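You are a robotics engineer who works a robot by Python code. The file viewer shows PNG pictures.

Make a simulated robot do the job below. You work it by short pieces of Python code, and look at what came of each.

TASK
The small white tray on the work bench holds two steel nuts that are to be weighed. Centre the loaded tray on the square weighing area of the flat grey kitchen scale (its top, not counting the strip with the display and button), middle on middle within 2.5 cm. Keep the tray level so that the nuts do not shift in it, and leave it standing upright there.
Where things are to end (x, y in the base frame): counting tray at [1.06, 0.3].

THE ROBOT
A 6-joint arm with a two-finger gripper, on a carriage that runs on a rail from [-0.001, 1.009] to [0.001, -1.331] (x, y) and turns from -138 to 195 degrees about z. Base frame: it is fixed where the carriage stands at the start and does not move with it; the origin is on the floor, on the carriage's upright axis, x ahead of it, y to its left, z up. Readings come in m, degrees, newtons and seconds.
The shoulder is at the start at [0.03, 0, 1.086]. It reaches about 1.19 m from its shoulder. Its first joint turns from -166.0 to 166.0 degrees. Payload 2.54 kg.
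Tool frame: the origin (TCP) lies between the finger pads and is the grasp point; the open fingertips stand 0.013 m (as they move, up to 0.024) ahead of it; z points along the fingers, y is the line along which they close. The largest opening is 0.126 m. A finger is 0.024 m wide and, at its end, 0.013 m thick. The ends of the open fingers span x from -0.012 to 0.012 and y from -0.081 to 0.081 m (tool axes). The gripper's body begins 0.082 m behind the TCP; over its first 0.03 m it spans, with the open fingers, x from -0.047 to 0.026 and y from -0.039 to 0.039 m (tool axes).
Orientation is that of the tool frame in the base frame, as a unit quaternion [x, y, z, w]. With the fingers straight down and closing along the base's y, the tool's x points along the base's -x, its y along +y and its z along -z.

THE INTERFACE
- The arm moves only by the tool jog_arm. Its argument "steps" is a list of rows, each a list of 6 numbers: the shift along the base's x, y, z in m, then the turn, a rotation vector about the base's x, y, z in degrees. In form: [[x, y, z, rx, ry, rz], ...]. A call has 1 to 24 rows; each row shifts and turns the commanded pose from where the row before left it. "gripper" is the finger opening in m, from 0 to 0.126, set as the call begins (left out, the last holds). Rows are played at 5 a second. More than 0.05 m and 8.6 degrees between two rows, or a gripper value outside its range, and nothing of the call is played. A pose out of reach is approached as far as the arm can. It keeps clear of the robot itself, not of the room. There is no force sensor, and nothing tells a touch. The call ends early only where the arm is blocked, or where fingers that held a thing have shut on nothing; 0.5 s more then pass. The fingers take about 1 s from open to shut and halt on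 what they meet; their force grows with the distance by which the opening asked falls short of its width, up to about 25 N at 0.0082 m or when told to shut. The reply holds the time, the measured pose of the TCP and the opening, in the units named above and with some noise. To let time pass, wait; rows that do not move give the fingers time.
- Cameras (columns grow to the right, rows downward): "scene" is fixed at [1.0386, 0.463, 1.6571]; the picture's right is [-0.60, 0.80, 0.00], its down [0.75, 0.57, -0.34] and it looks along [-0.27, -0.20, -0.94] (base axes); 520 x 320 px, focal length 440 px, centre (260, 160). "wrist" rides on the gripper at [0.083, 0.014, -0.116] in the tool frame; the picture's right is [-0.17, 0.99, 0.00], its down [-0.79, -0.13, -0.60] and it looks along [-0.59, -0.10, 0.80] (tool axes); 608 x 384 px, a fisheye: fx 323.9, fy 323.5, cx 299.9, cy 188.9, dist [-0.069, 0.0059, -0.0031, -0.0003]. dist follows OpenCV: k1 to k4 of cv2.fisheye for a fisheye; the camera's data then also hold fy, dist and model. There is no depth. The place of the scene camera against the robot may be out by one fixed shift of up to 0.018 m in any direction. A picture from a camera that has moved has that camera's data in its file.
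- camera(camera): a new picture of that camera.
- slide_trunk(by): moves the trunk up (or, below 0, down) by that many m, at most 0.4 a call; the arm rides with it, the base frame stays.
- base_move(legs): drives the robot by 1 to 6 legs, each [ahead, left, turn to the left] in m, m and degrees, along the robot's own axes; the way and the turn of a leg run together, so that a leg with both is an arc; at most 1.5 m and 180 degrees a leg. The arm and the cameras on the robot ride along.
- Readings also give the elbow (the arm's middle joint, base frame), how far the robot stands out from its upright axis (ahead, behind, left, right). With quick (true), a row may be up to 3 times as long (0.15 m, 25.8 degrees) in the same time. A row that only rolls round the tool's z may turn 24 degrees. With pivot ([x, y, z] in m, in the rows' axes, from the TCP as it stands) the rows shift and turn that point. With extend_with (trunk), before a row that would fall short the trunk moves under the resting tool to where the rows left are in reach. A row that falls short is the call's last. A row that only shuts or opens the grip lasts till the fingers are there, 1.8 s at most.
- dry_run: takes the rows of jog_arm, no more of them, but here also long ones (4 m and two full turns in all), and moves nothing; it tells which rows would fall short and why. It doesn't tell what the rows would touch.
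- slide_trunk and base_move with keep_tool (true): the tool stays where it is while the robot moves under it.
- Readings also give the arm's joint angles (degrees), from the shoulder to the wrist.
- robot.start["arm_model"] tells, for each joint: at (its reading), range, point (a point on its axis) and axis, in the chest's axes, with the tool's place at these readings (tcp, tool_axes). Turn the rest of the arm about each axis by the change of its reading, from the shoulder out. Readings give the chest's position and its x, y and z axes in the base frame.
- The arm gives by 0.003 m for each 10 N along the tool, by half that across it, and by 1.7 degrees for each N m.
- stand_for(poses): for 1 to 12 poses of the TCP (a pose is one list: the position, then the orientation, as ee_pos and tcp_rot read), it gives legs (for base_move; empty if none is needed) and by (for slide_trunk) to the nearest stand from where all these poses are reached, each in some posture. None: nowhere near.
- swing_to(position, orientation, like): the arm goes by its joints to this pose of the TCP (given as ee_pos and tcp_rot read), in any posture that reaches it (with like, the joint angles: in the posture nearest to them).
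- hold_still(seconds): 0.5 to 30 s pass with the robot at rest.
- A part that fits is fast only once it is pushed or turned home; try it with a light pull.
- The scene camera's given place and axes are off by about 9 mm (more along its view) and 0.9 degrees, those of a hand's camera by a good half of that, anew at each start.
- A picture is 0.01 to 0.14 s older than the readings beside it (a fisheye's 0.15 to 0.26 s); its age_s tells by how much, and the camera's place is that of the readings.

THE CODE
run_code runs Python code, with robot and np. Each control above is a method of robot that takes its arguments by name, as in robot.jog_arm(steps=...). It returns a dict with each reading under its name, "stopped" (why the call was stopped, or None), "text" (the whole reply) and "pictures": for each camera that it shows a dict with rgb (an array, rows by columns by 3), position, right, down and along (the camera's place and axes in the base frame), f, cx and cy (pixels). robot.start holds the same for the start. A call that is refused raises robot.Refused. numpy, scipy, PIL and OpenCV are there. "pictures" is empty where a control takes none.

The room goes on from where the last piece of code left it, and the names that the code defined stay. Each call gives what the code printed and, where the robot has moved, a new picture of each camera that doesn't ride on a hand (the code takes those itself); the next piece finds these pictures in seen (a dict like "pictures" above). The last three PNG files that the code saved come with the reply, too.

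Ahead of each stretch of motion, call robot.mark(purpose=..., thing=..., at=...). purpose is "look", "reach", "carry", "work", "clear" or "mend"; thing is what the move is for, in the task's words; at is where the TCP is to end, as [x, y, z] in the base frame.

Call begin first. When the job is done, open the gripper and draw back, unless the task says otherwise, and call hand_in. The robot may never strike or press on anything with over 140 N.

Request:
begin()

```text
The code runs in /workdir/runs/start0.
time: 0.0
ee_pos: [0.5641, 0.3849, 0.9781]
tcp_rot: [0.0, 1.0, 0.0, -0.001]
opening: 0.1249
joint angles: [-35.8, 31.3, 0.0, 127.8, 0.0, 90.0, 35.8]
elbow: [0.2186, 0.1351, 1.4682]
trunk travel left (down, up): [-0.306, 0.184]
robot x, y, heading: [-0.0001, -0.0007, -0.1]
stands out: [0.617, 0.238, 1.239, 1.561]
chest position: [0.0009, 0.0008, 1.0857]
chest axes: [[1.0, 0.0, 0.0], [0.0, 1.0, 0.0], [0.0, 0.0, 1.0]]
at 0 s; pictures: scene
```

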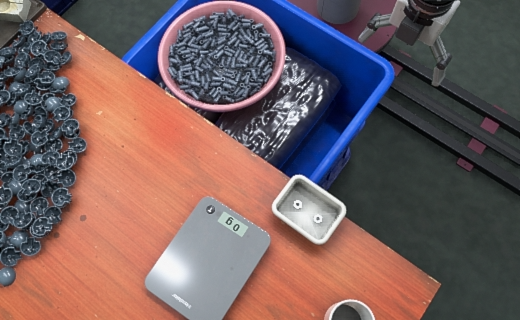

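```python
import cv2
from PIL import Image
print({k:v for k,v in robot.start.items() if k!='pictures'})
r=robot.camera(camera='scene'); S=r['pictures']['scene']
print({k:v for k,v in S.items() if k!='rgb'})
r=robot.camera(camera='wrist'); W=r['pictures']['wrist']
print({k:v for k,v in W.items() if k!='rgb'})
Image.fromarray(S['rgb']).resize((1560,960),Image.BICUBIC).save('s.png')
Image.fromarray(W['rgb']).resize((1216,768),Image.BICUBIC).save('w.png')
```

```text
{'stopped': None, 'text': 'time: 0.0\nee_pos: [0.5641, 0.3849, 0.9781]\ntcp_rot: [0.0, 1.0, 0.0, -0.001]\nopening: 0.1249\njoint angles: [-35.8, 31.3, 0.0, 127.8, 0.0, 90.0, 35.8]\nelbow: [0.2186, 0.1351, 1.4682]\ntrunk travel left (down, up): [-0.306, 0.184]\nrobot x, y, heading: [-0.0001, -0.0007, -0.1]\nstands out: [0.617, 0.238, 1.239, 1.561]\nchest position: [0.0009, 0.0008, 1.0857]\nchest axes: [[1.0, 0.0, 0.0], [0.0, 1.0, 0.0], [0.0, 0.0, 1.0]]', 'time': 0.0, 'ee_pos': [0.5641, 0.3849, 0.9781], 'tcp_rot': [0.0, 1.0, 0.0, -0.001], 'opening': 0.1249, 'joint angles': [-35.8, 31.3, 0.0, 127.8, 0.0, 90.0, 35.8], 'elbow': [0.2186, 0.1351, 1.4682], 'trunk travel left (down, up)': [-0.306, 0.184], 'robot x, y, heading': [-0.0001, -0.0007, -0.1], 'stands out': [0.617, 0.238, 1.239, 1.561], 'chest position': [0.0009, 0.0008, 1.0857], 'chest axes': [[1.0, 0.0, 0.0], [0.0, 1.0, 0.0], [0.0, 0.0, 1.0]], 'arm_model': {'at': [-35.81, 31.31, 0.0, 127.76, 0.0, 90.0, 35.81], 'range': [[-164.0, 164.0], [-52.0, 84.0], [0.0, 0.0], [28.0, 167.0], [-164.0, 164.0], [-115.0, 115.0], [-172.0, 172.0]], 'point': [[0.03, 0.0, -0.178], [0.03, 0.0, 0.0], [0.0865, 0.0408, 0.1146], [0.2184, 0.136, 0.3821], [0.4831, 0.3269, 0.1293], [0.5642, 0.3855, 0.1293], [0.5642, 0.3855, 0.0643]], 'axis': [[0.0, 0.0, -1.0], [0.0, 0.0, 0.0], [0.0, 0.0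, 0.0], [0.0, 0.0, 0.0], [0.8109, 0.5852, 0.0], [-0.5852, 0.8109, -0.0001], [0.0001, 0.0, -1.0]], 'slides': [False, False, False, False, False, False, False], 'tcp': [0.5642, 0.3854, -0.1064], 'tool_axes': [[-1.0, 0.0, -0.0001], [0.0, 1.0, 0.0], [0.0001, 0.0, -1.0]]}}
{'position': array([1.0386, 0.463 , 1.6571]), 'right': array([-0.6049,  0.7963,  0.    ]), 'down': array([ 0.7494,  0.5693, -0.3383]), 'along': array([-0.2694, -0.2046, -0.9411]), 'f': 439.6, 'cx': 260.0, 'cy': 160.0, 'age_s': 0.105}
{'position': array([0.4831, 0.3997, 1.096 ]), 'right': array([1.659e-01, 9.862e-01, 1.000e-04]), 'down': array([ 0.7915, -0.1332,  0.5965]), 'along': array([ 0.5882, -0.0988, -0.8026]), 'f': 323.9, 'cx': 299.9, 'cy': 188.9, 'fy': 323.5, 'dist': array([-0.069 ,  0.0059, -0.0031, -0.0003]), 'model': 'fisheye', 'age_s': 0.225}
at 0 s; pictures: s.png, w.png
```

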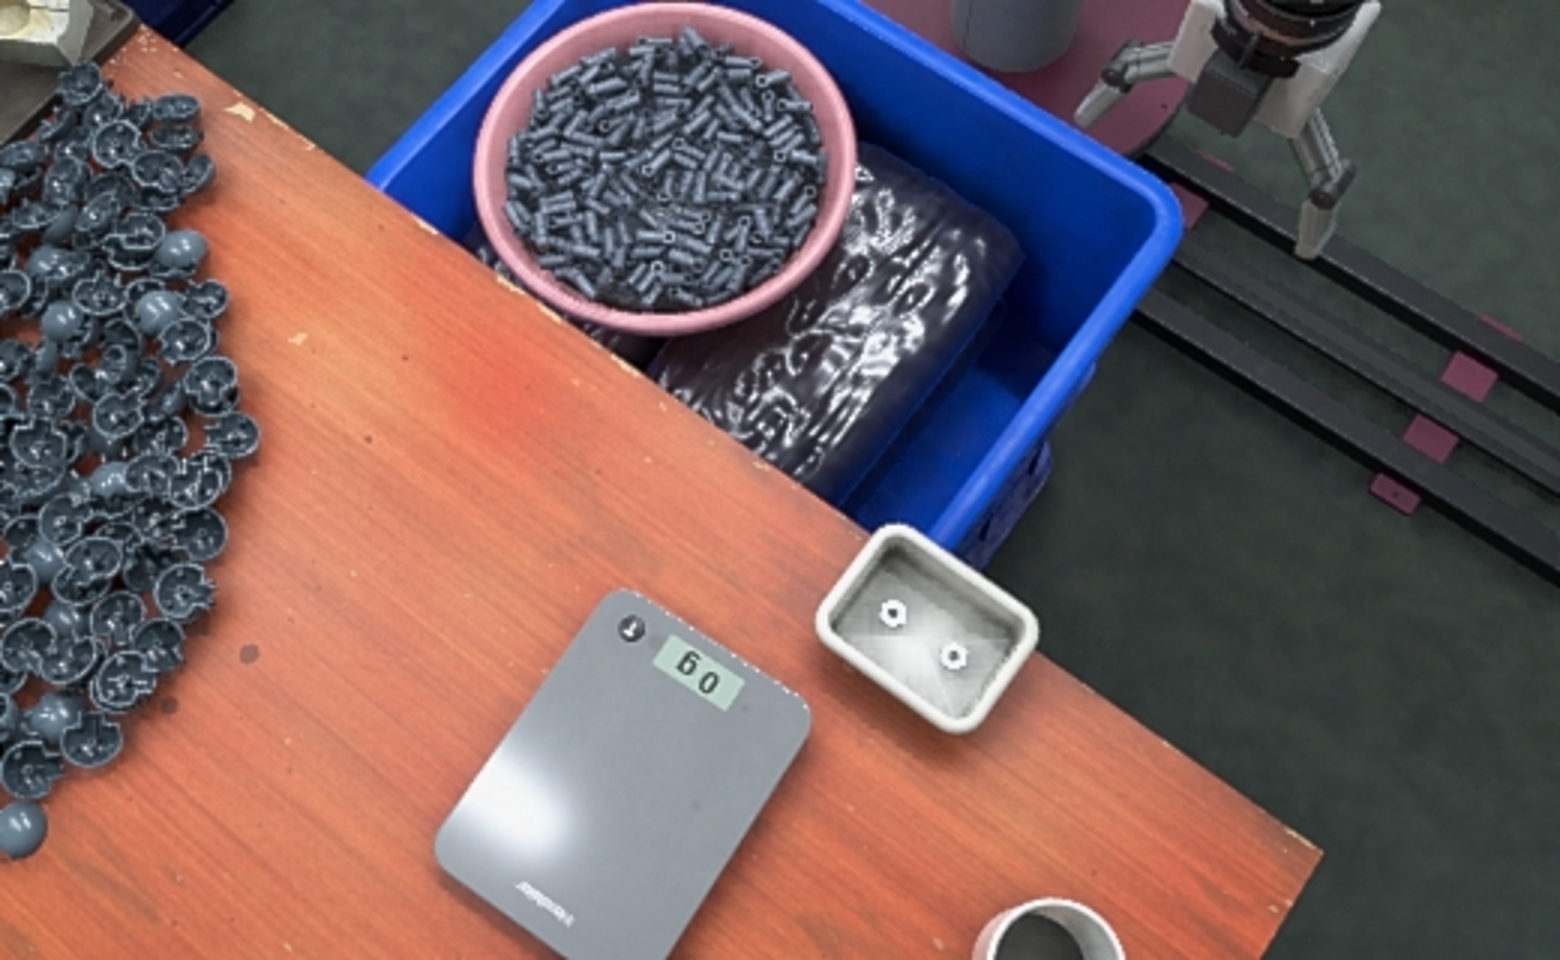

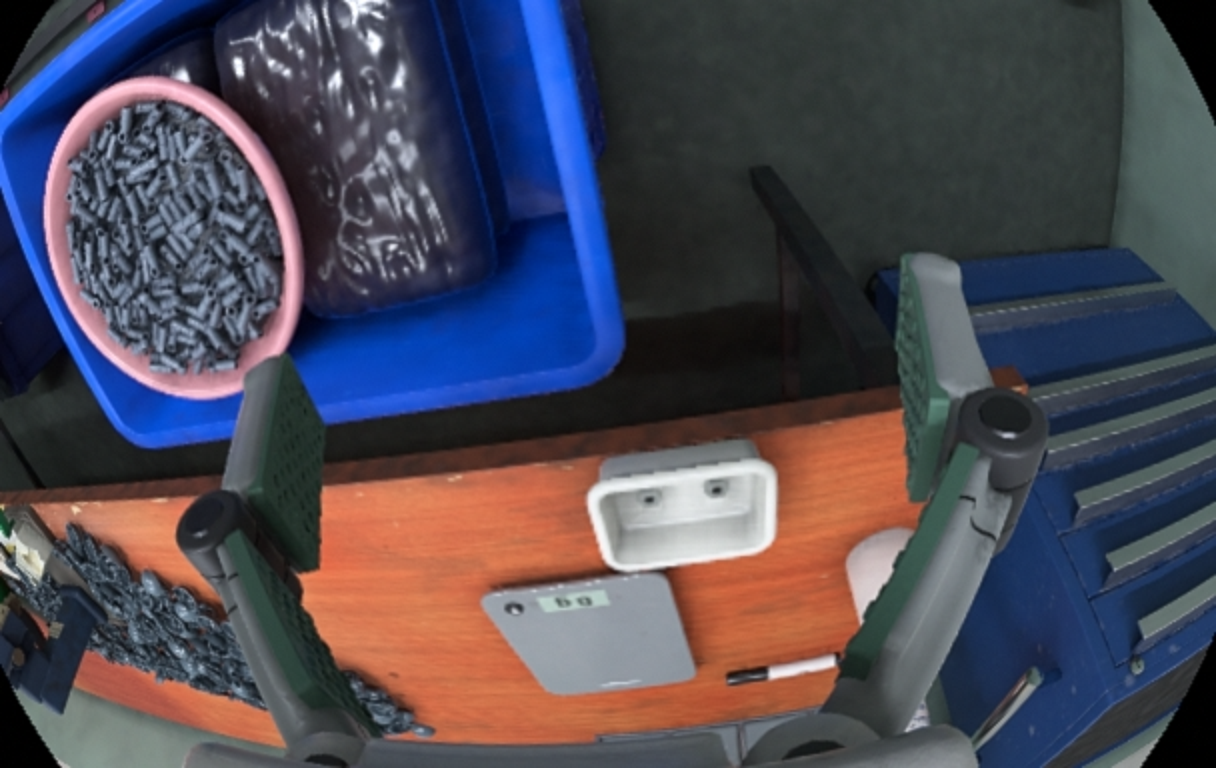

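```python
def ray(P,u,v):
    if P.get('model')=='fisheye':
        K=np.array([[P['f'],0,P['cx']],[0,P['fy'],P['cy']],[0,0,1]])
        x,y=cv2.fisheye.undistortPoints(np.array([[[u,v]]],float),K,np.array(P['dist'],float))[0,0]
    else:
        x,y=(u-P['cx'])/P['f'],(v-P['cy'])/P['f']
    d=np.array(P['along'])+x*np.array(P['right'])+y*np.array(P['down'])
    return np.array(P['position']),d/np.linalg.norm(d)
def proj(P,X):
    d=np.array(X,float)-P['position']
    c=np.array([d@P['right'],d@P['down'],d@P['along']])
    if P.get('model')=='fisheye':
        K=np.array([[P['f'],0,P['cx']],[0,P['fy'],P['cy']],[0,0,1]])
        return cv2.fisheye.projectPoints(c.reshape(1,1,3),np.zeros(3),np.zeros(3),K,np.array(P['dist'],float))[0][0,0]
    return np.array([P['cx']+P['f']*c[0]/c[2],P['cy']+P['f']*c[1]/c[2]])
def tri(*rs):
    A=np.zeros((3,3));b=np.zeros(3)
    for o,d in rs:
        M=np.eye(3)-np.outer(d,d);A+=M;b+=M@o
    X=np.linalg.solve(A,b)
    return X.round(4),[round(float(np.linalg.norm(np.cross(X-o,d))),4) for o,d in rs]
def onz(P,u,v,z):
    o,d=ray(P,u,v);return o+d*(z-o[2])/d[2]
def crop(P,x0,y0,x1,y1,k,name):
    Image.fromarray(P['rgb'][y0:y1,x0:x1]).resize(((x1-x0)*k,(y1-y0)*k),Image.BICUBIC).save(name)
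def up(u,v,k,x0=0,y0=0): return ((u+.5)/k-.5+x0,(v+.5)/k-.5+y0)
for n,s,w in [('nut1',(892,613),(649,497)),('nut2',(954,655),(716,488)),('btn',(630,628),(513,609)),('disp',(698,673),(573,601)),('logo',(545,905),(620,683)),('corner',(1323,852),(1027,386))]:
    print(n,tri(ray(S,*up(*s,3)),ray(W,*up(*w,2))))
crop(S,130,160,390,320,6,'s.png');crop(W,220,200,460,360,6,'w.png')
for y in (-.0625,.0625): print(proj(S,[.5641,.3849+y,.9781-.013])*3)
```

```text
nut1 (array([0.8191, 0.3844, 0.785 ]), [0.0064, 0.0064])
nut2 (array([0.8183, 0.4333, 0.7856]), [0.0076, 0.0076])
btn (array([0.9348, 0.253 , 0.7941]), [0.0051, 0.0051])
disp (array([0.9312, 0.307 , 0.7922]), [0.0059, 0.0059])
logo (array([1.1042, 0.3219, 0.7904]), [0.0056, 0.0056])
corner (array([0.7815, 0.6952, 0.7723]), [0.01, 0.01])
[1065.7949289   151.00080991]
[1242.94662116  260.21589782]
at 0 s; pictures: s.png, w.png
```

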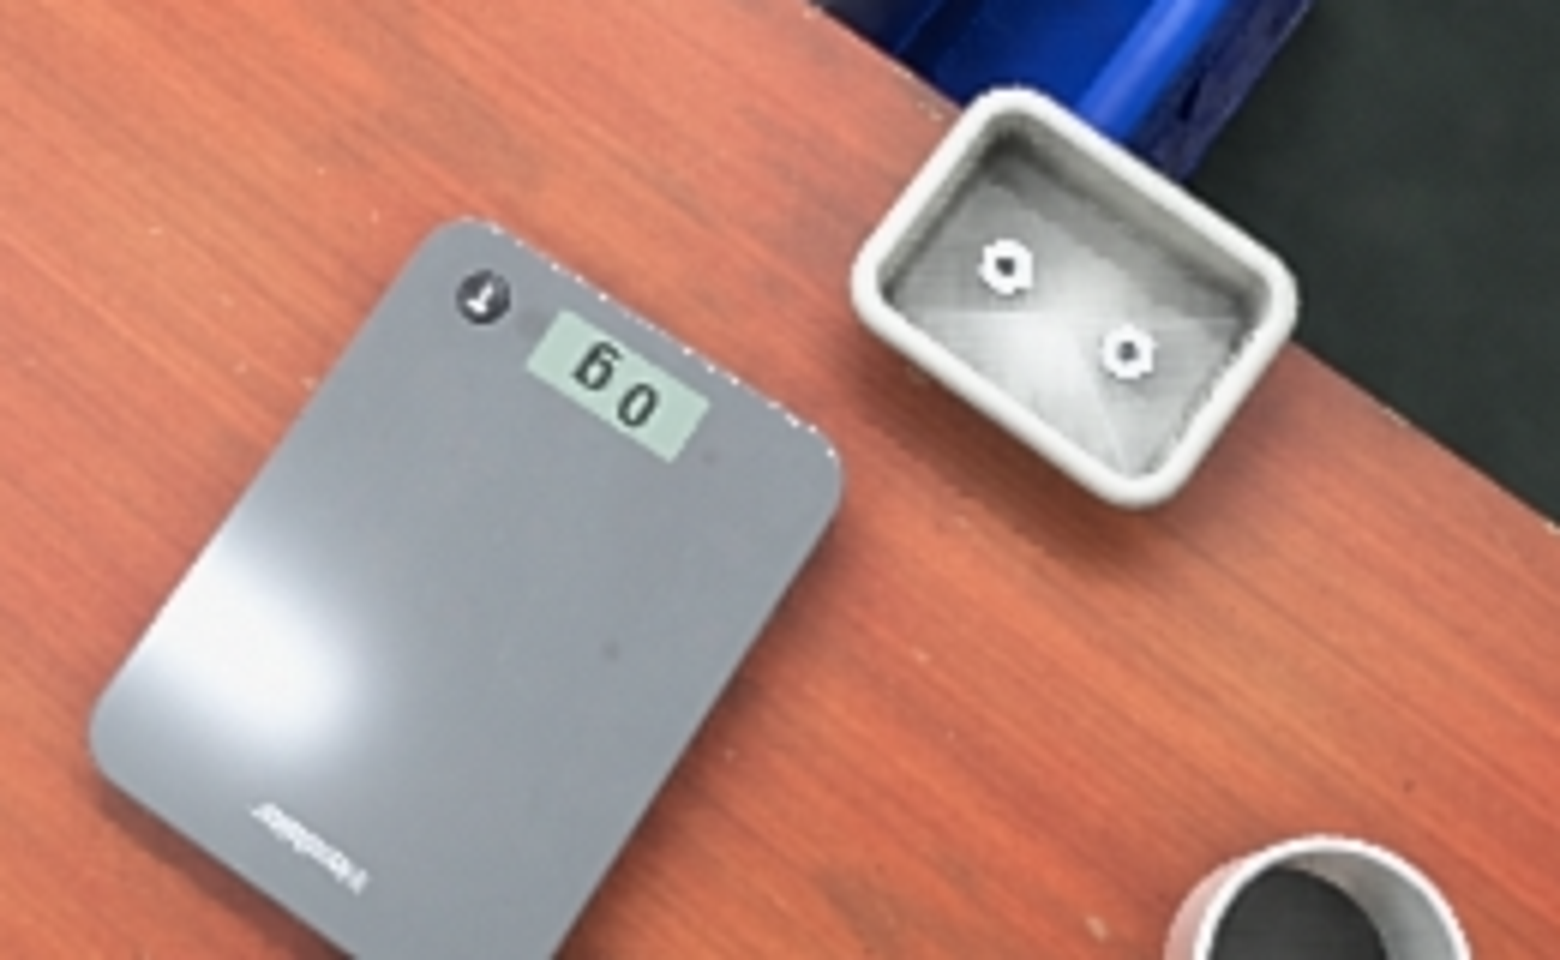

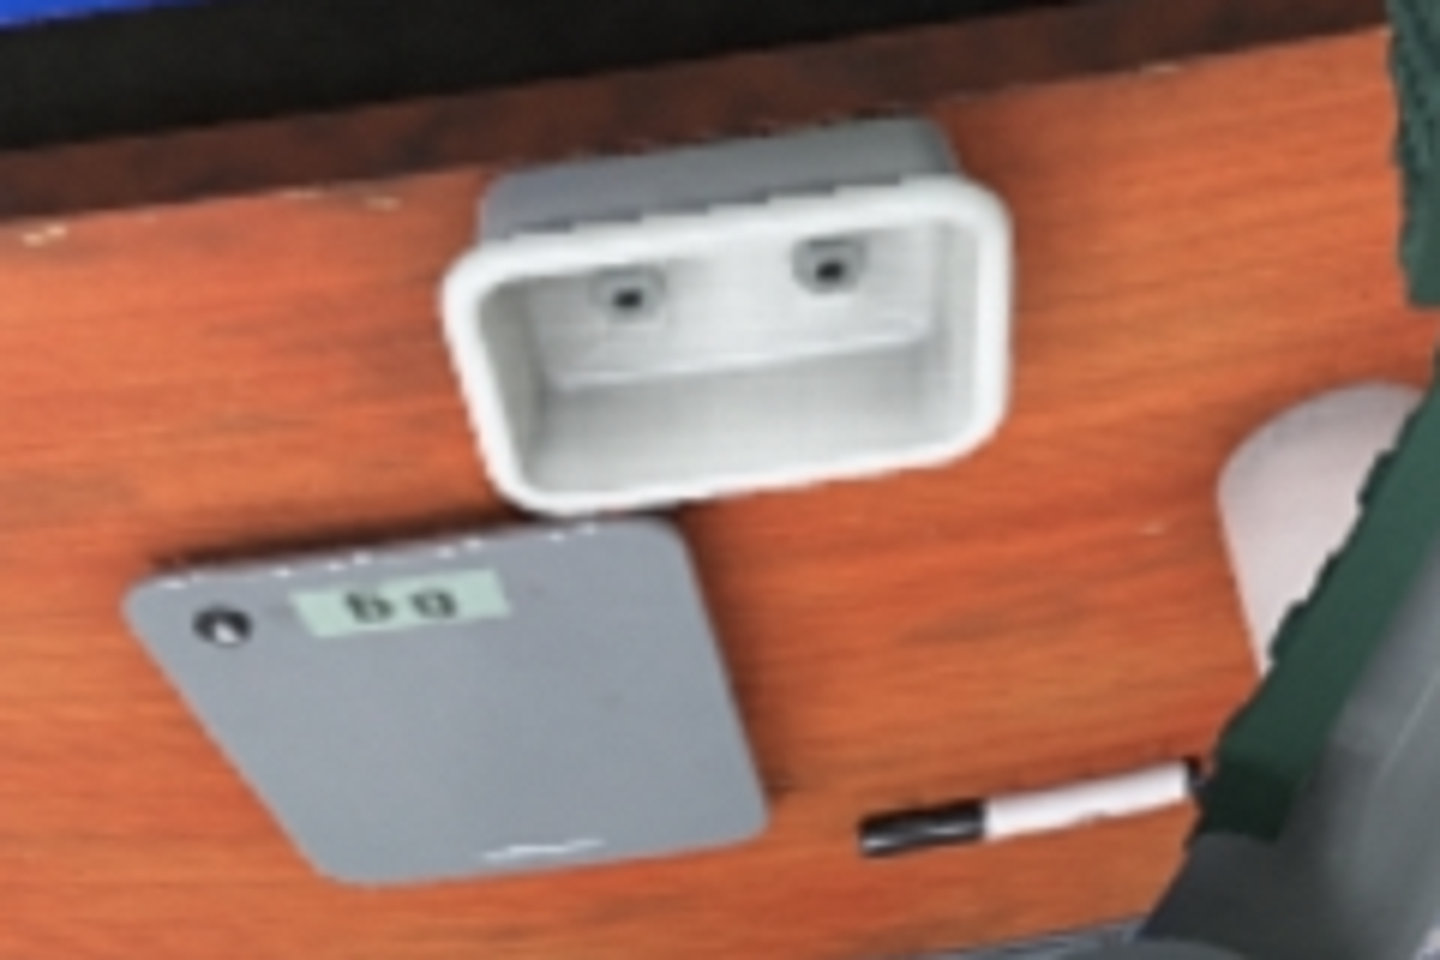

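```python
from scipy.spatial.transform import Rotation as R
cs=[(1008,88),(1296,290),(1143,506),(853,300)]
cw=[(455,268),(993,192),(990,442),(520,505)]
for s,w in zip(cs,cw): print(tri(ray(S,*up(*s,6,130,160)),ray(W,*up(*w,6,220,200))))
# rim edges
for z in (0.81,0.82,0.83):
    print(z,'scene',[onz(S,*up(*p,6,130,160),z)[:2].round(4).tolist() for p in [(1060,105),(1270,250),(1285,340),(1185,480),(1090,490),(875,338),(865,255),(970,110)]])
    print(z,'wrist',[onz(W,*up(*p,6,220,200),z)[:2].round(4).tolist() for p in [(520,236),(920,178),(1013,240),(1008,400),(930,468),(600,513),(485,460),(445,320)]])
q0=R.from_quat([0,1,0,0])
for t in (0,20,30,40,45,50,60,75):
    q=(R.from_euler('y',-t,degrees=True)*q0).as_quat().tolist()
    print(t,robot.stand_for(poses=[[0.835,0.40,0.81]+q,[1.06,0.3,0.83]+q,[1.06,0.3,0.87]+q])['text'])
crop(S,340,0,480,100,10,'s.png')
```

```text
(array([0.7749, 0.3516, 0.8132]), [0.0067, 0.0067])
(array([0.7755, 0.4668, 0.8111]), [0.0071, 0.0071])
(array([0.8636, 0.4675, 0.811 ]), [0.0064, 0.0064])
(array([0.8643, 0.3525, 0.8106]), [0.0075, 0.0075])
0.81 scene [[0.7688, 0.3754], [0.7679, 0.4595], [0.7901, 0.4802], [0.8476, 0.4799], [0.8686, 0.4575], [0.8705, 0.3733], [0.8501, 0.3541], [0.7886, 0.3523]]
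0.81 wrist [[0.7714, 0.3594], [0.7699, 0.444], [0.7932, 0.4647], [0.8497, 0.4653], [0.8724, 0.4463], [0.8731, 0.3638], [0.8464, 0.3394], [0.7949, 0.3391]]
0.82 scene [[0.772, 0.3764], [0.7711, 0.4596], [0.7931, 0.48], [0.8498, 0.4797], [0.8706, 0.4575], [0.8725, 0.3743], [0.8524, 0.3553], [0.7915, 0.3536]]
0.82 wrist [[0.7613, 0.3608], [0.7598, 0.4425], [0.7824, 0.4624], [0.8369, 0.463], [0.8588, 0.4447], [0.8595, 0.365], [0.8337, 0.3415], [0.784, 0.3412]]
0.83 scene [[0.7752, 0.3775], [0.7743, 0.4596], [0.796, 0.4798], [0.8521, 0.4795], [0.8726, 0.4576], [0.8745, 0.3754], [0.8546, 0.3566], [0.7945, 0.3549]]
0.83 wrist [[0.7512, 0.3622], [0.7498, 0.4409], [0.7715, 0.4602], [0.824, 0.4607], [0.8452, 0.443], [0.8458, 0.3663], [0.821, 0.3436], [0.7731, 0.3433]]
0 legs: None
by: None
20 legs: None
by: None
30 legs: None
by: None
40 legs: [[-0.0001, 0.1509, 0.0]]
by: 0.0
45 legs: [[-0.0001, 0.1509, 0.0]]
by: 0.0
50 legs: [[-0.0001, 0.1509, 0.0]]
by: 0.0
60 legs: [[-0.0001, 0.1509, 0.0]]
by: -0.1
75 legs: [[-0.0001, 0.1509, 0.0]]
by: -0.1
at 0 s; pictures: scene, s.png
```

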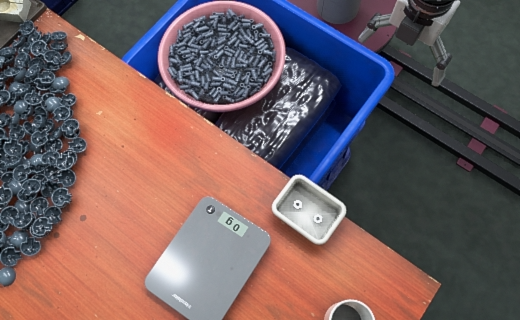

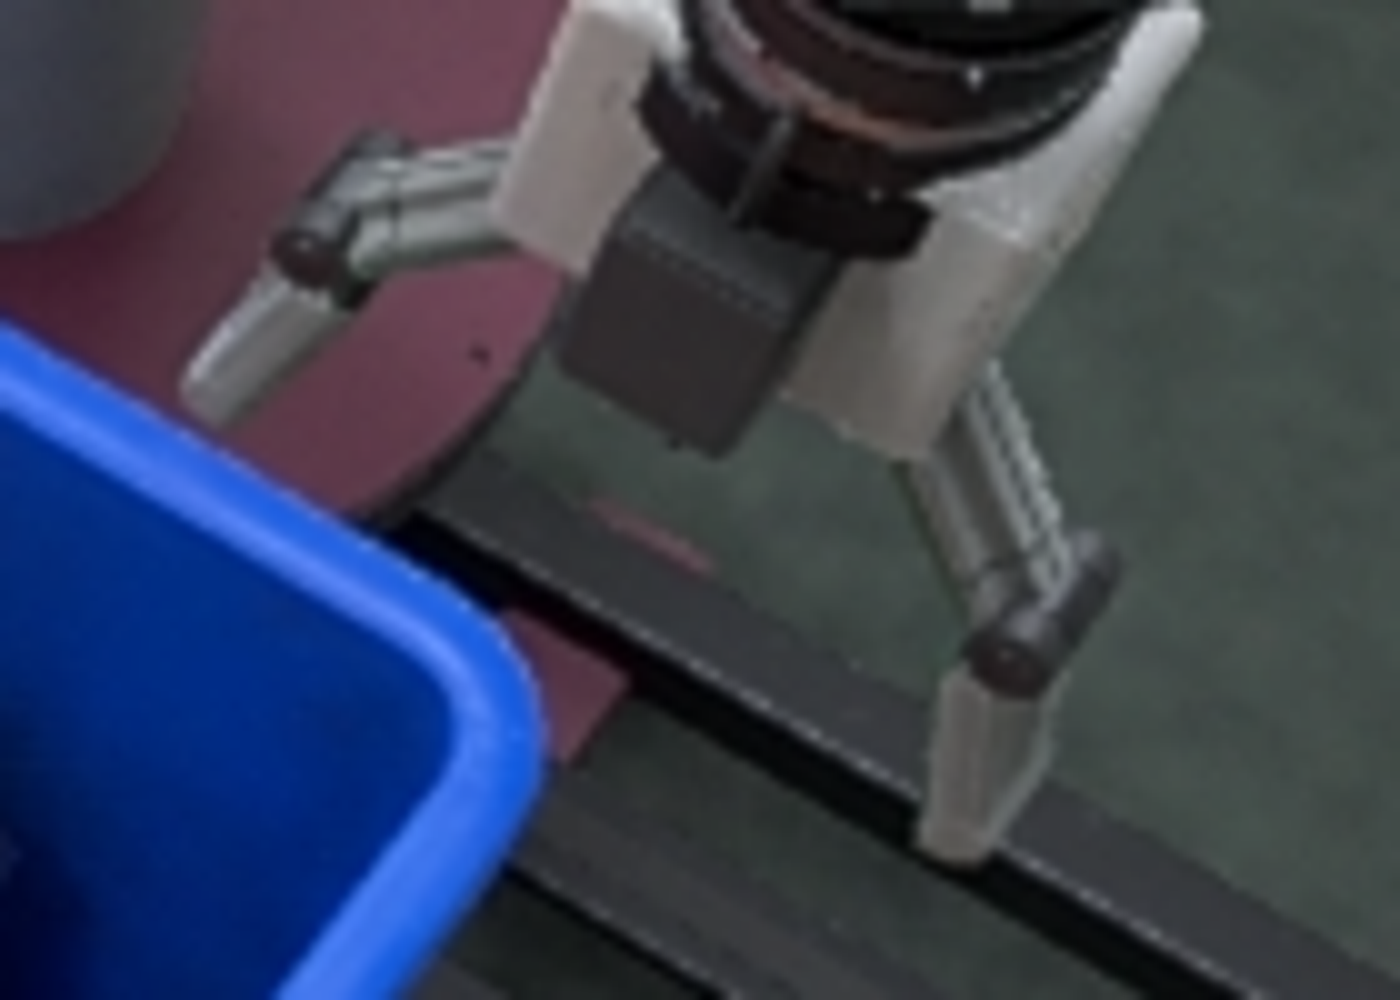

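```python
from scipy.optimize import least_squares
p0=np.array([.5641,.3849,.9781])
im=cv2.resize(W['rgb'],None,fx=2,fy=2,interpolation=cv2.INTER_CUBIC)
for sy in (-1,1):
  for x in (-.012,.012):
    for y in (.0625,.0755):
        u=(proj(W,p0+[x,sy*y,-.013])+.5)*2-.5; cv2.circle(im,tuple(int(round(a)) for a in u),2,(255,255,0),-1)
Image.fromarray(im).save('w.png')
for sy,p in ((-1,(200,408)),(1,(955,858))):
    print(proj(S,p0+[.012,sy*.069,-.013]),up(*p,10,340,0))
def ori(az,t): return R.from_euler('z',az,degrees=True)*R.from_euler('y',-t,degrees=True)*q0
for t in (33,35,38,40,45,50):
  for az in (0,16):
    print(t,az,robot.stand_for(poses=[[0.835,0.40,0.805]+ori(90,t).as_quat().tolist(),[1.06,0.3,0.825]+ori(az,t).as_quat().tolist(),[1.06,0.3,0.86]+ori(az,t).as_quat().tolist()])['text'].replace('\n',' '))
```

```text
[348.70733329  52.96139826] (359.55, 40.35)
[414.04355223  93.48375191] (435.05, 85.35)
33 0 legs: [[-0.0002, 0.2259, 0.0]] by: 0.0
33 16 legs: [[-0.0002, 0.2259, 0.0]] by: 0.0
35 0 legs: [[-0.0002, 0.2259, 0.0]] by: 0.0
35 16 legs: [[-0.0001, 0.1509, 0.0]] by: 0.0
38 0 legs: [[-0.0002, 0.2259, 0.0]] by: 0.0
38 16 legs: [[-0.0001, 0.1509, 0.0]] by: 0.0
40 0 legs: [[-0.0002, 0.2259, 0.0]] by: 0.0
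40 16 legs: [[-0.0001, 0.1509, 0.0]] by: 0.0
45 0 legs: [[-0.0002, 0.2259, 0.0]] by: -0.1
45 16 legs: [[-0.0001, 0.1509, 0.0]] by: -0.1
50 0 legs: [[-0.0002, 0.2259, 0.0]] by: -0.1
50 16 legs: [[-0.0001, 0.1509, 0.0]] by: -0.1
at 0 s; pictures: scene, w.png
```

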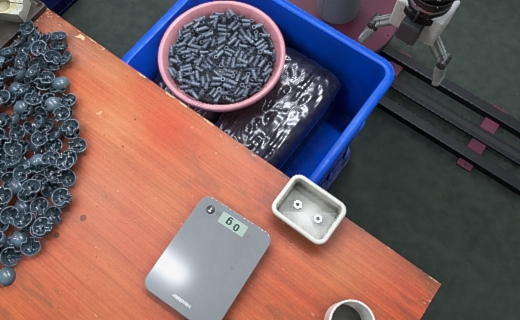

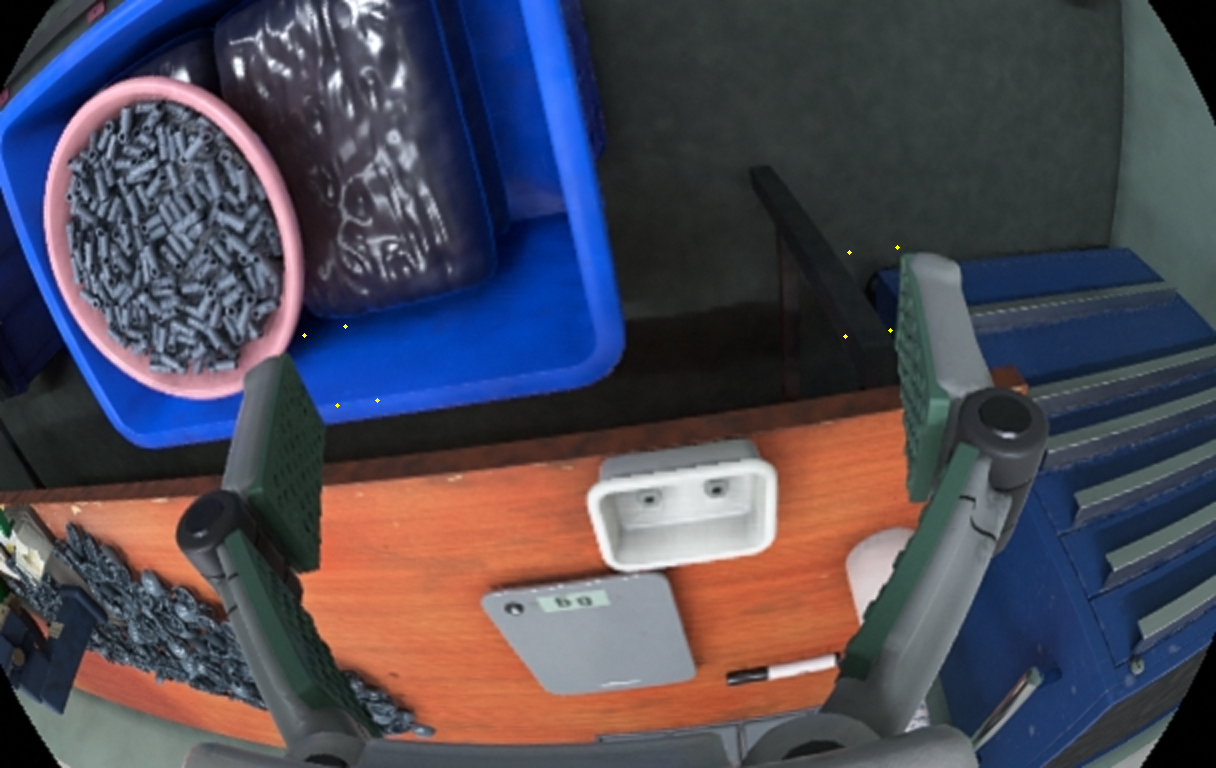

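```python
def onx(P,u,v,x):
    o,d=ray(P,u,v);return o+d*(x-o[0])/d[0]
for n,p,x in [('L tip near',(285,355),-.012),('L base near',(250,500),-.012),('L tip far',(325,425),.012),('L base far',(318,568),.012),('R tip near',(905,256),-.012),('R base near',(938,425),-.012),('R tip far',(895,340),.012),('R base far',(910,500),.012)]:
    print(n,(onx(W,*up(*p,2),p0[0]+x)-p0).round(4))
crop(W,70,150,230,384,5,'w.png');crop(W,400,110,560,384,5,'w2.png')
```

```text
L tip near [-0.012  -0.0777 -0.0042]
L base near [-0.012  -0.0636  0.0472]
L tip far [ 0.012  -0.0765 -0.0047]
L base far [ 0.012  -0.0612  0.0447]
R tip near [-0.012   0.0757 -0.0082]
R base near [-0.012   0.0582  0.0486]
R tip far [ 0.012   0.075  -0.0084]
R base far [0.012  0.0591 0.0434]
at 0 s; pictures: w.png, w2.png
```

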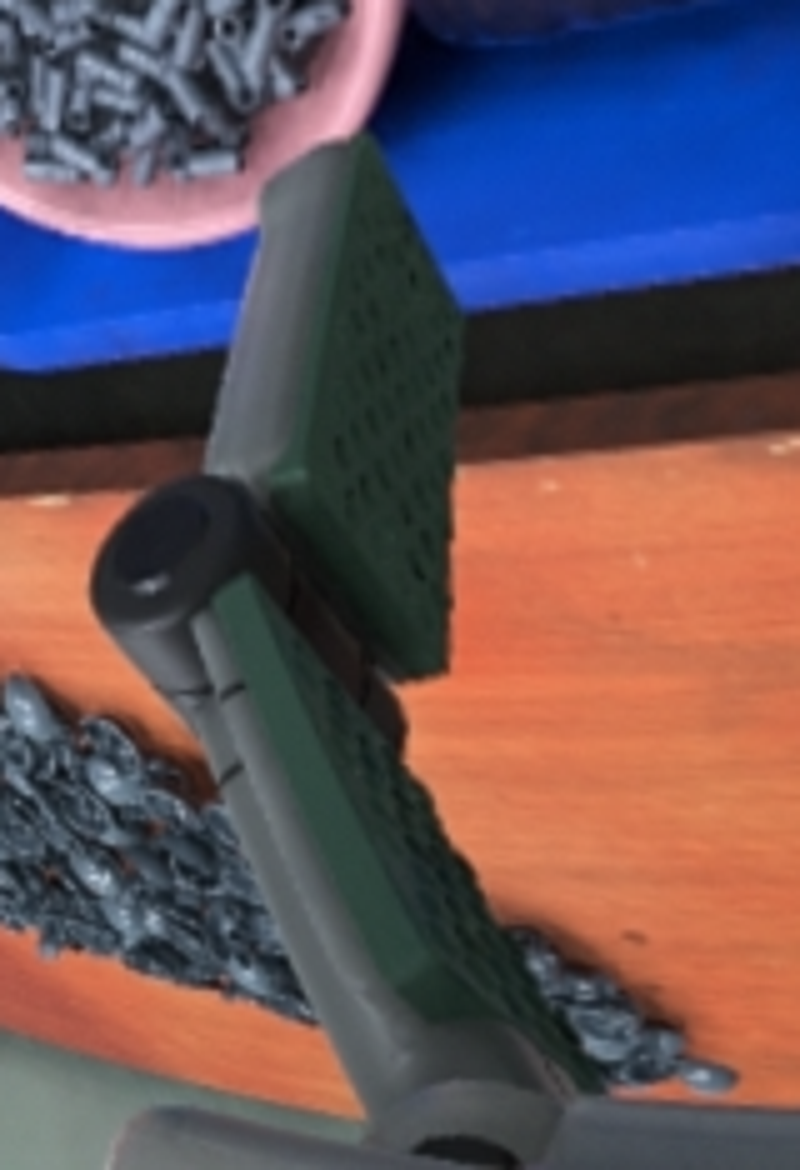

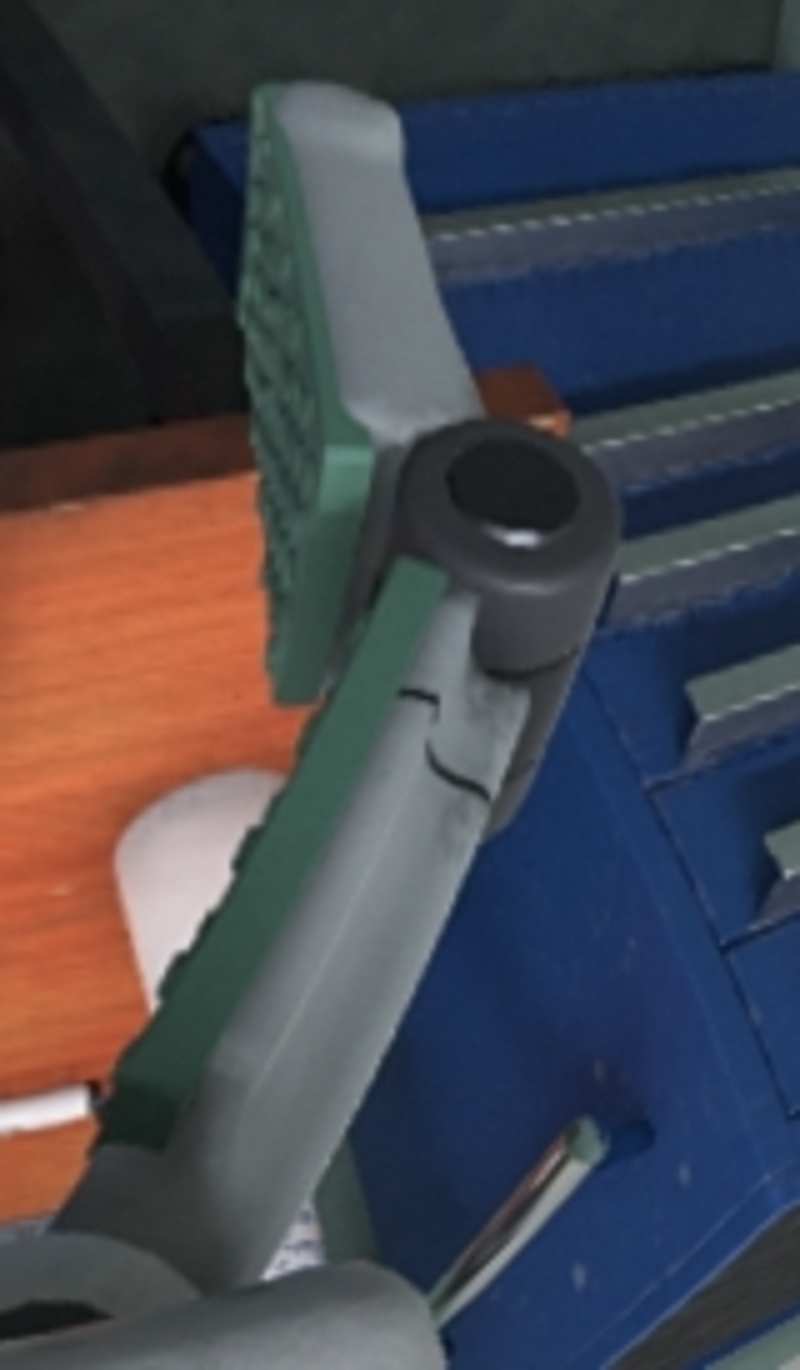

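```python
robot.mark(purpose='reach',thing='small white tray',at=[0.835,0.40,0.795])
r=robot.base_move(legs=[[0,0.27,0]],keep_tool=True);print(r['text'])
def rows_from(poses):
    out=[]
    for (a,A),(b,B) in zip(poses[:-1],poses[1:]):
        out.append(list(map(float,np.r_[b-a,(B*A.inv()).as_rotvec(degrees=True)])))
    return out
def ease(n):
    t=np.linspace(0,1,n+1);return t*t*(3-2*t)
def line(a,A,b,B,n):
    a=np.array(a,float);b=np.array(b,float);w=(B*A.inv()).as_rotvec()
    return [(a+(b-a)*s,R.from_rotvec(w*s)*A) for s in ease(n)]
def cur(r): return np.array(r['ee_pos']),R.from_quat(r['tcp_rot'])
T=38
G=np.array([.835,.40,.795]);RG=ori(90,T);pre=G-0.11*RG.apply([0,0,1])
d=robot.dry_run(steps=rows_from([cur(r),(pre,RG),(G,RG),(G+[0,0,.06],RG),(np.array([1.06,.3,.86]),ori(0,T)),(np.array([1.06,.3,.81]),ori(0,T))]))
print(d['text'])
```

```text
time: 6.4
ee_pos: [0.5648, 0.3876, 0.9784]
tcp_rot: [0.001, 1.0, 0.0, -0.001]
opening: 0.1249
joint angles: [-12.2, 20.1, 0.0, 134.8, 0.0, 90.0, 12.2]
elbow: [0.1789, 0.305, 1.5076]
trunk travel left (down, up): [-0.306, 0.184]
robot x, y, heading: [0.0, 0.2712, -0.2]
stands out: [0.612, 0.238, 0.966, 1.835]
chest position: [-0.0008, 0.272, 1.0859]
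chest axes: [[1.0, -0.0023, -0.0003], [0.0023, 1.0, 0.0001], [0.0003, -0.0001, 1.0]]
every row is in reach
at 6 s; pictures: scene
```

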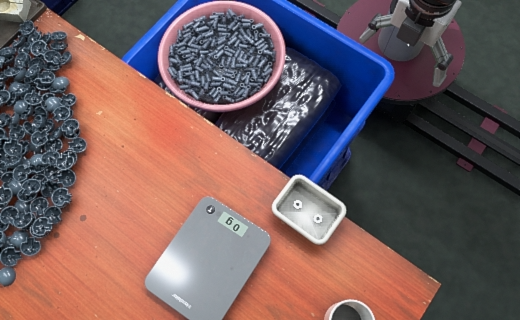

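```python
rw=rows_from(line(*cur(r),pre,RG,19))
print(np.linalg.norm(np.array(rw)[:,:3],axis=1).max(),np.linalg.norm(np.array(rw)[:,3:],axis=1).max())
robot.mark(purpose='reach',thing='small white tray',at=pre.tolist())
r=robot.jog_arm(steps=rw);print(r['text'])
r1=r
W1=robot.camera(camera='wrist')['pictures']['wrist'];S1=robot.camera(camera='scene')['pictures']['scene']
print({k:v for k,v in W1.items() if k!='rgb'})
crop(W1,0,0,608,384,2,'w.png');crop(S1,0,0,520,320,3,'s.png')
```

```text
0.02305283402573896 7.5895384445366005
time: 10.5
ee_pos: [0.8339, 0.3312, 0.8829]
tcp_rot: [-0.667, 0.669, 0.231, 0.232]
opening: 0.1249
joint angles: [6.1, 58.6, 0.0, 127.4, 38.0, 93.8, -94.8]
elbow: [0.4088, 0.2317, 1.3211]
joints allow a turn about the tool's z of: [260.0, -70.0]
trunk travel left (down, up): [-0.306, 0.184]
robot x, y, heading: [0.0, 0.2713, -0.2]
stands out: [0.916, 0.238, 0.966, 1.835]
chest position: [-0.0011, 0.2721, 1.086]
chest axes: [[1.0, -0.0023, -0.0001], [0.0023, 1.0, 0.0], [0.0001, 0.0, 1.0]]
{'position': array([0.8219, 0.1945, 0.9226]), 'right': array([-0.9857,  0.133 ,  0.1031]), 'down': array([0.1343, 0.2531, 0.9581]), 'along': array([ 0.1014,  0.9583, -0.2673]), 'f': 323.9, 'cx': 299.9, 'cy': 188.9, 'fy': 323.5, 'dist': array([-0.069 ,  0.0059, -0.0031, -0.0003]), 'model': 'fisheye', 'age_s': 0.2}
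at 10 s; pictures: scene, w.png, s.png
```

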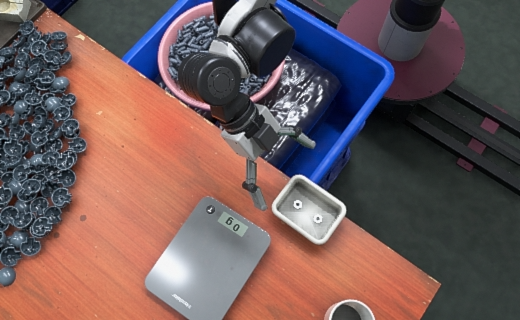

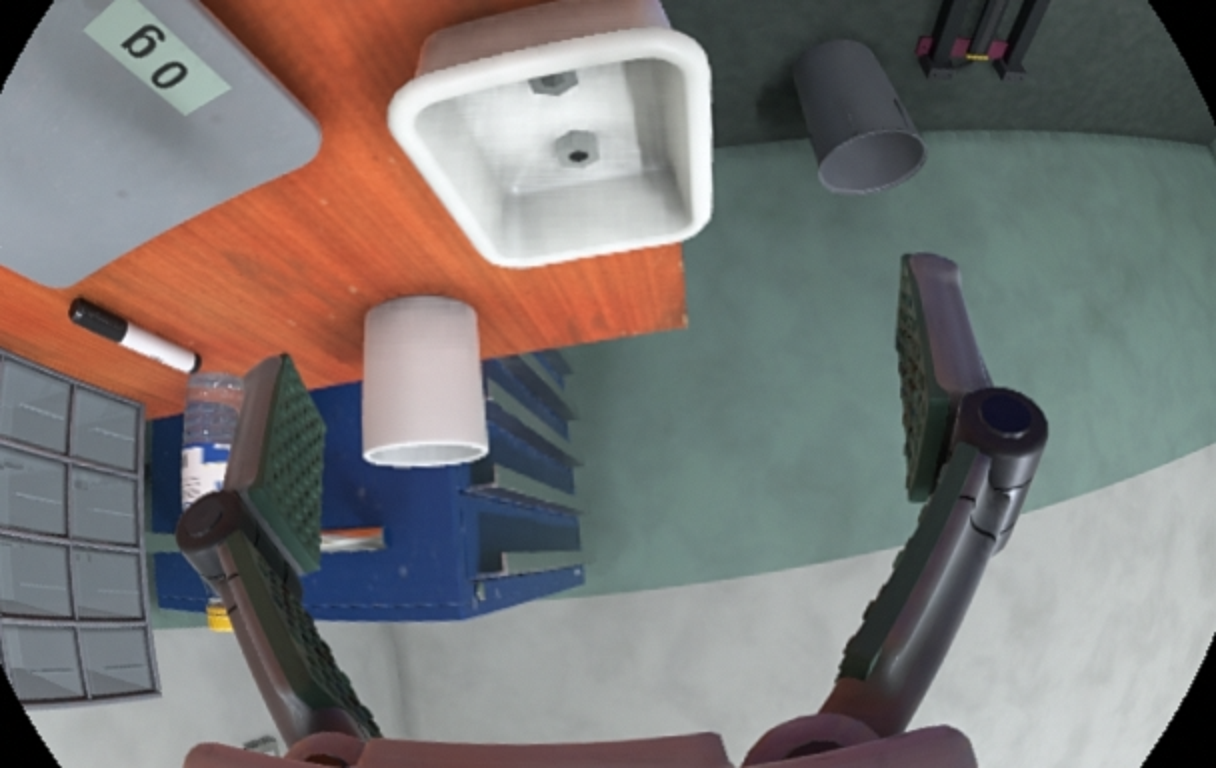

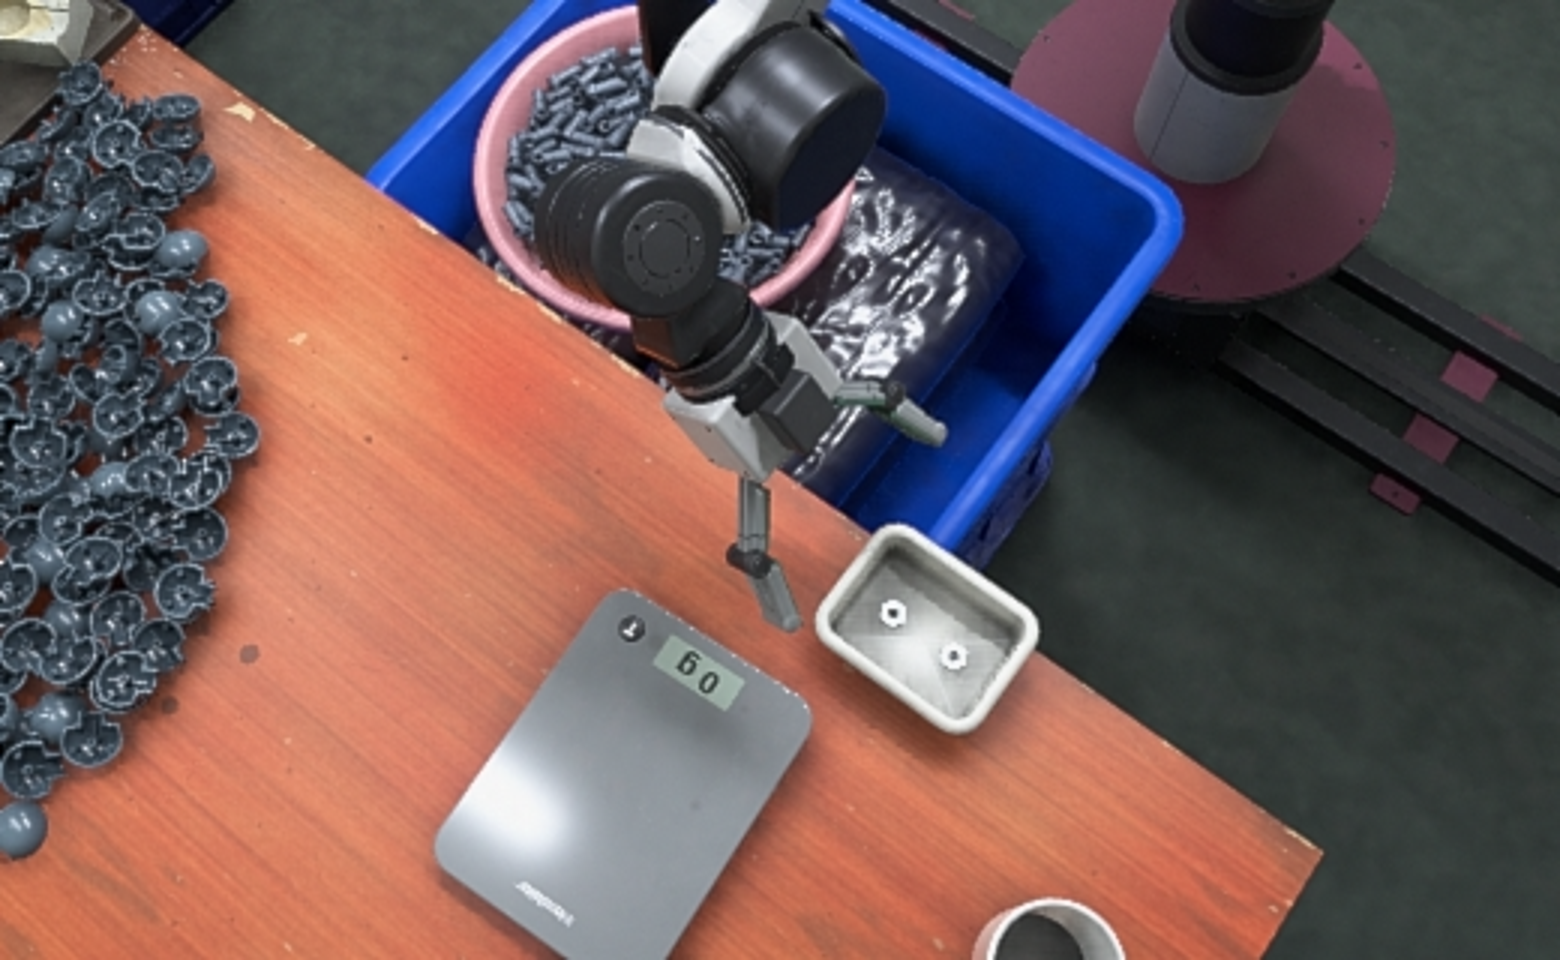

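```python
W1=robot.camera(camera='wrist')['pictures']['wrist']
crop(W1,0,0,380,190,4,'w.png');crop(S1,220,110,360,250,8,'s.png');crop(S1,380,240,460,320,8,'s2.png')
```

```text
at 10 s; pictures: w.png, s.png, s2.png
```

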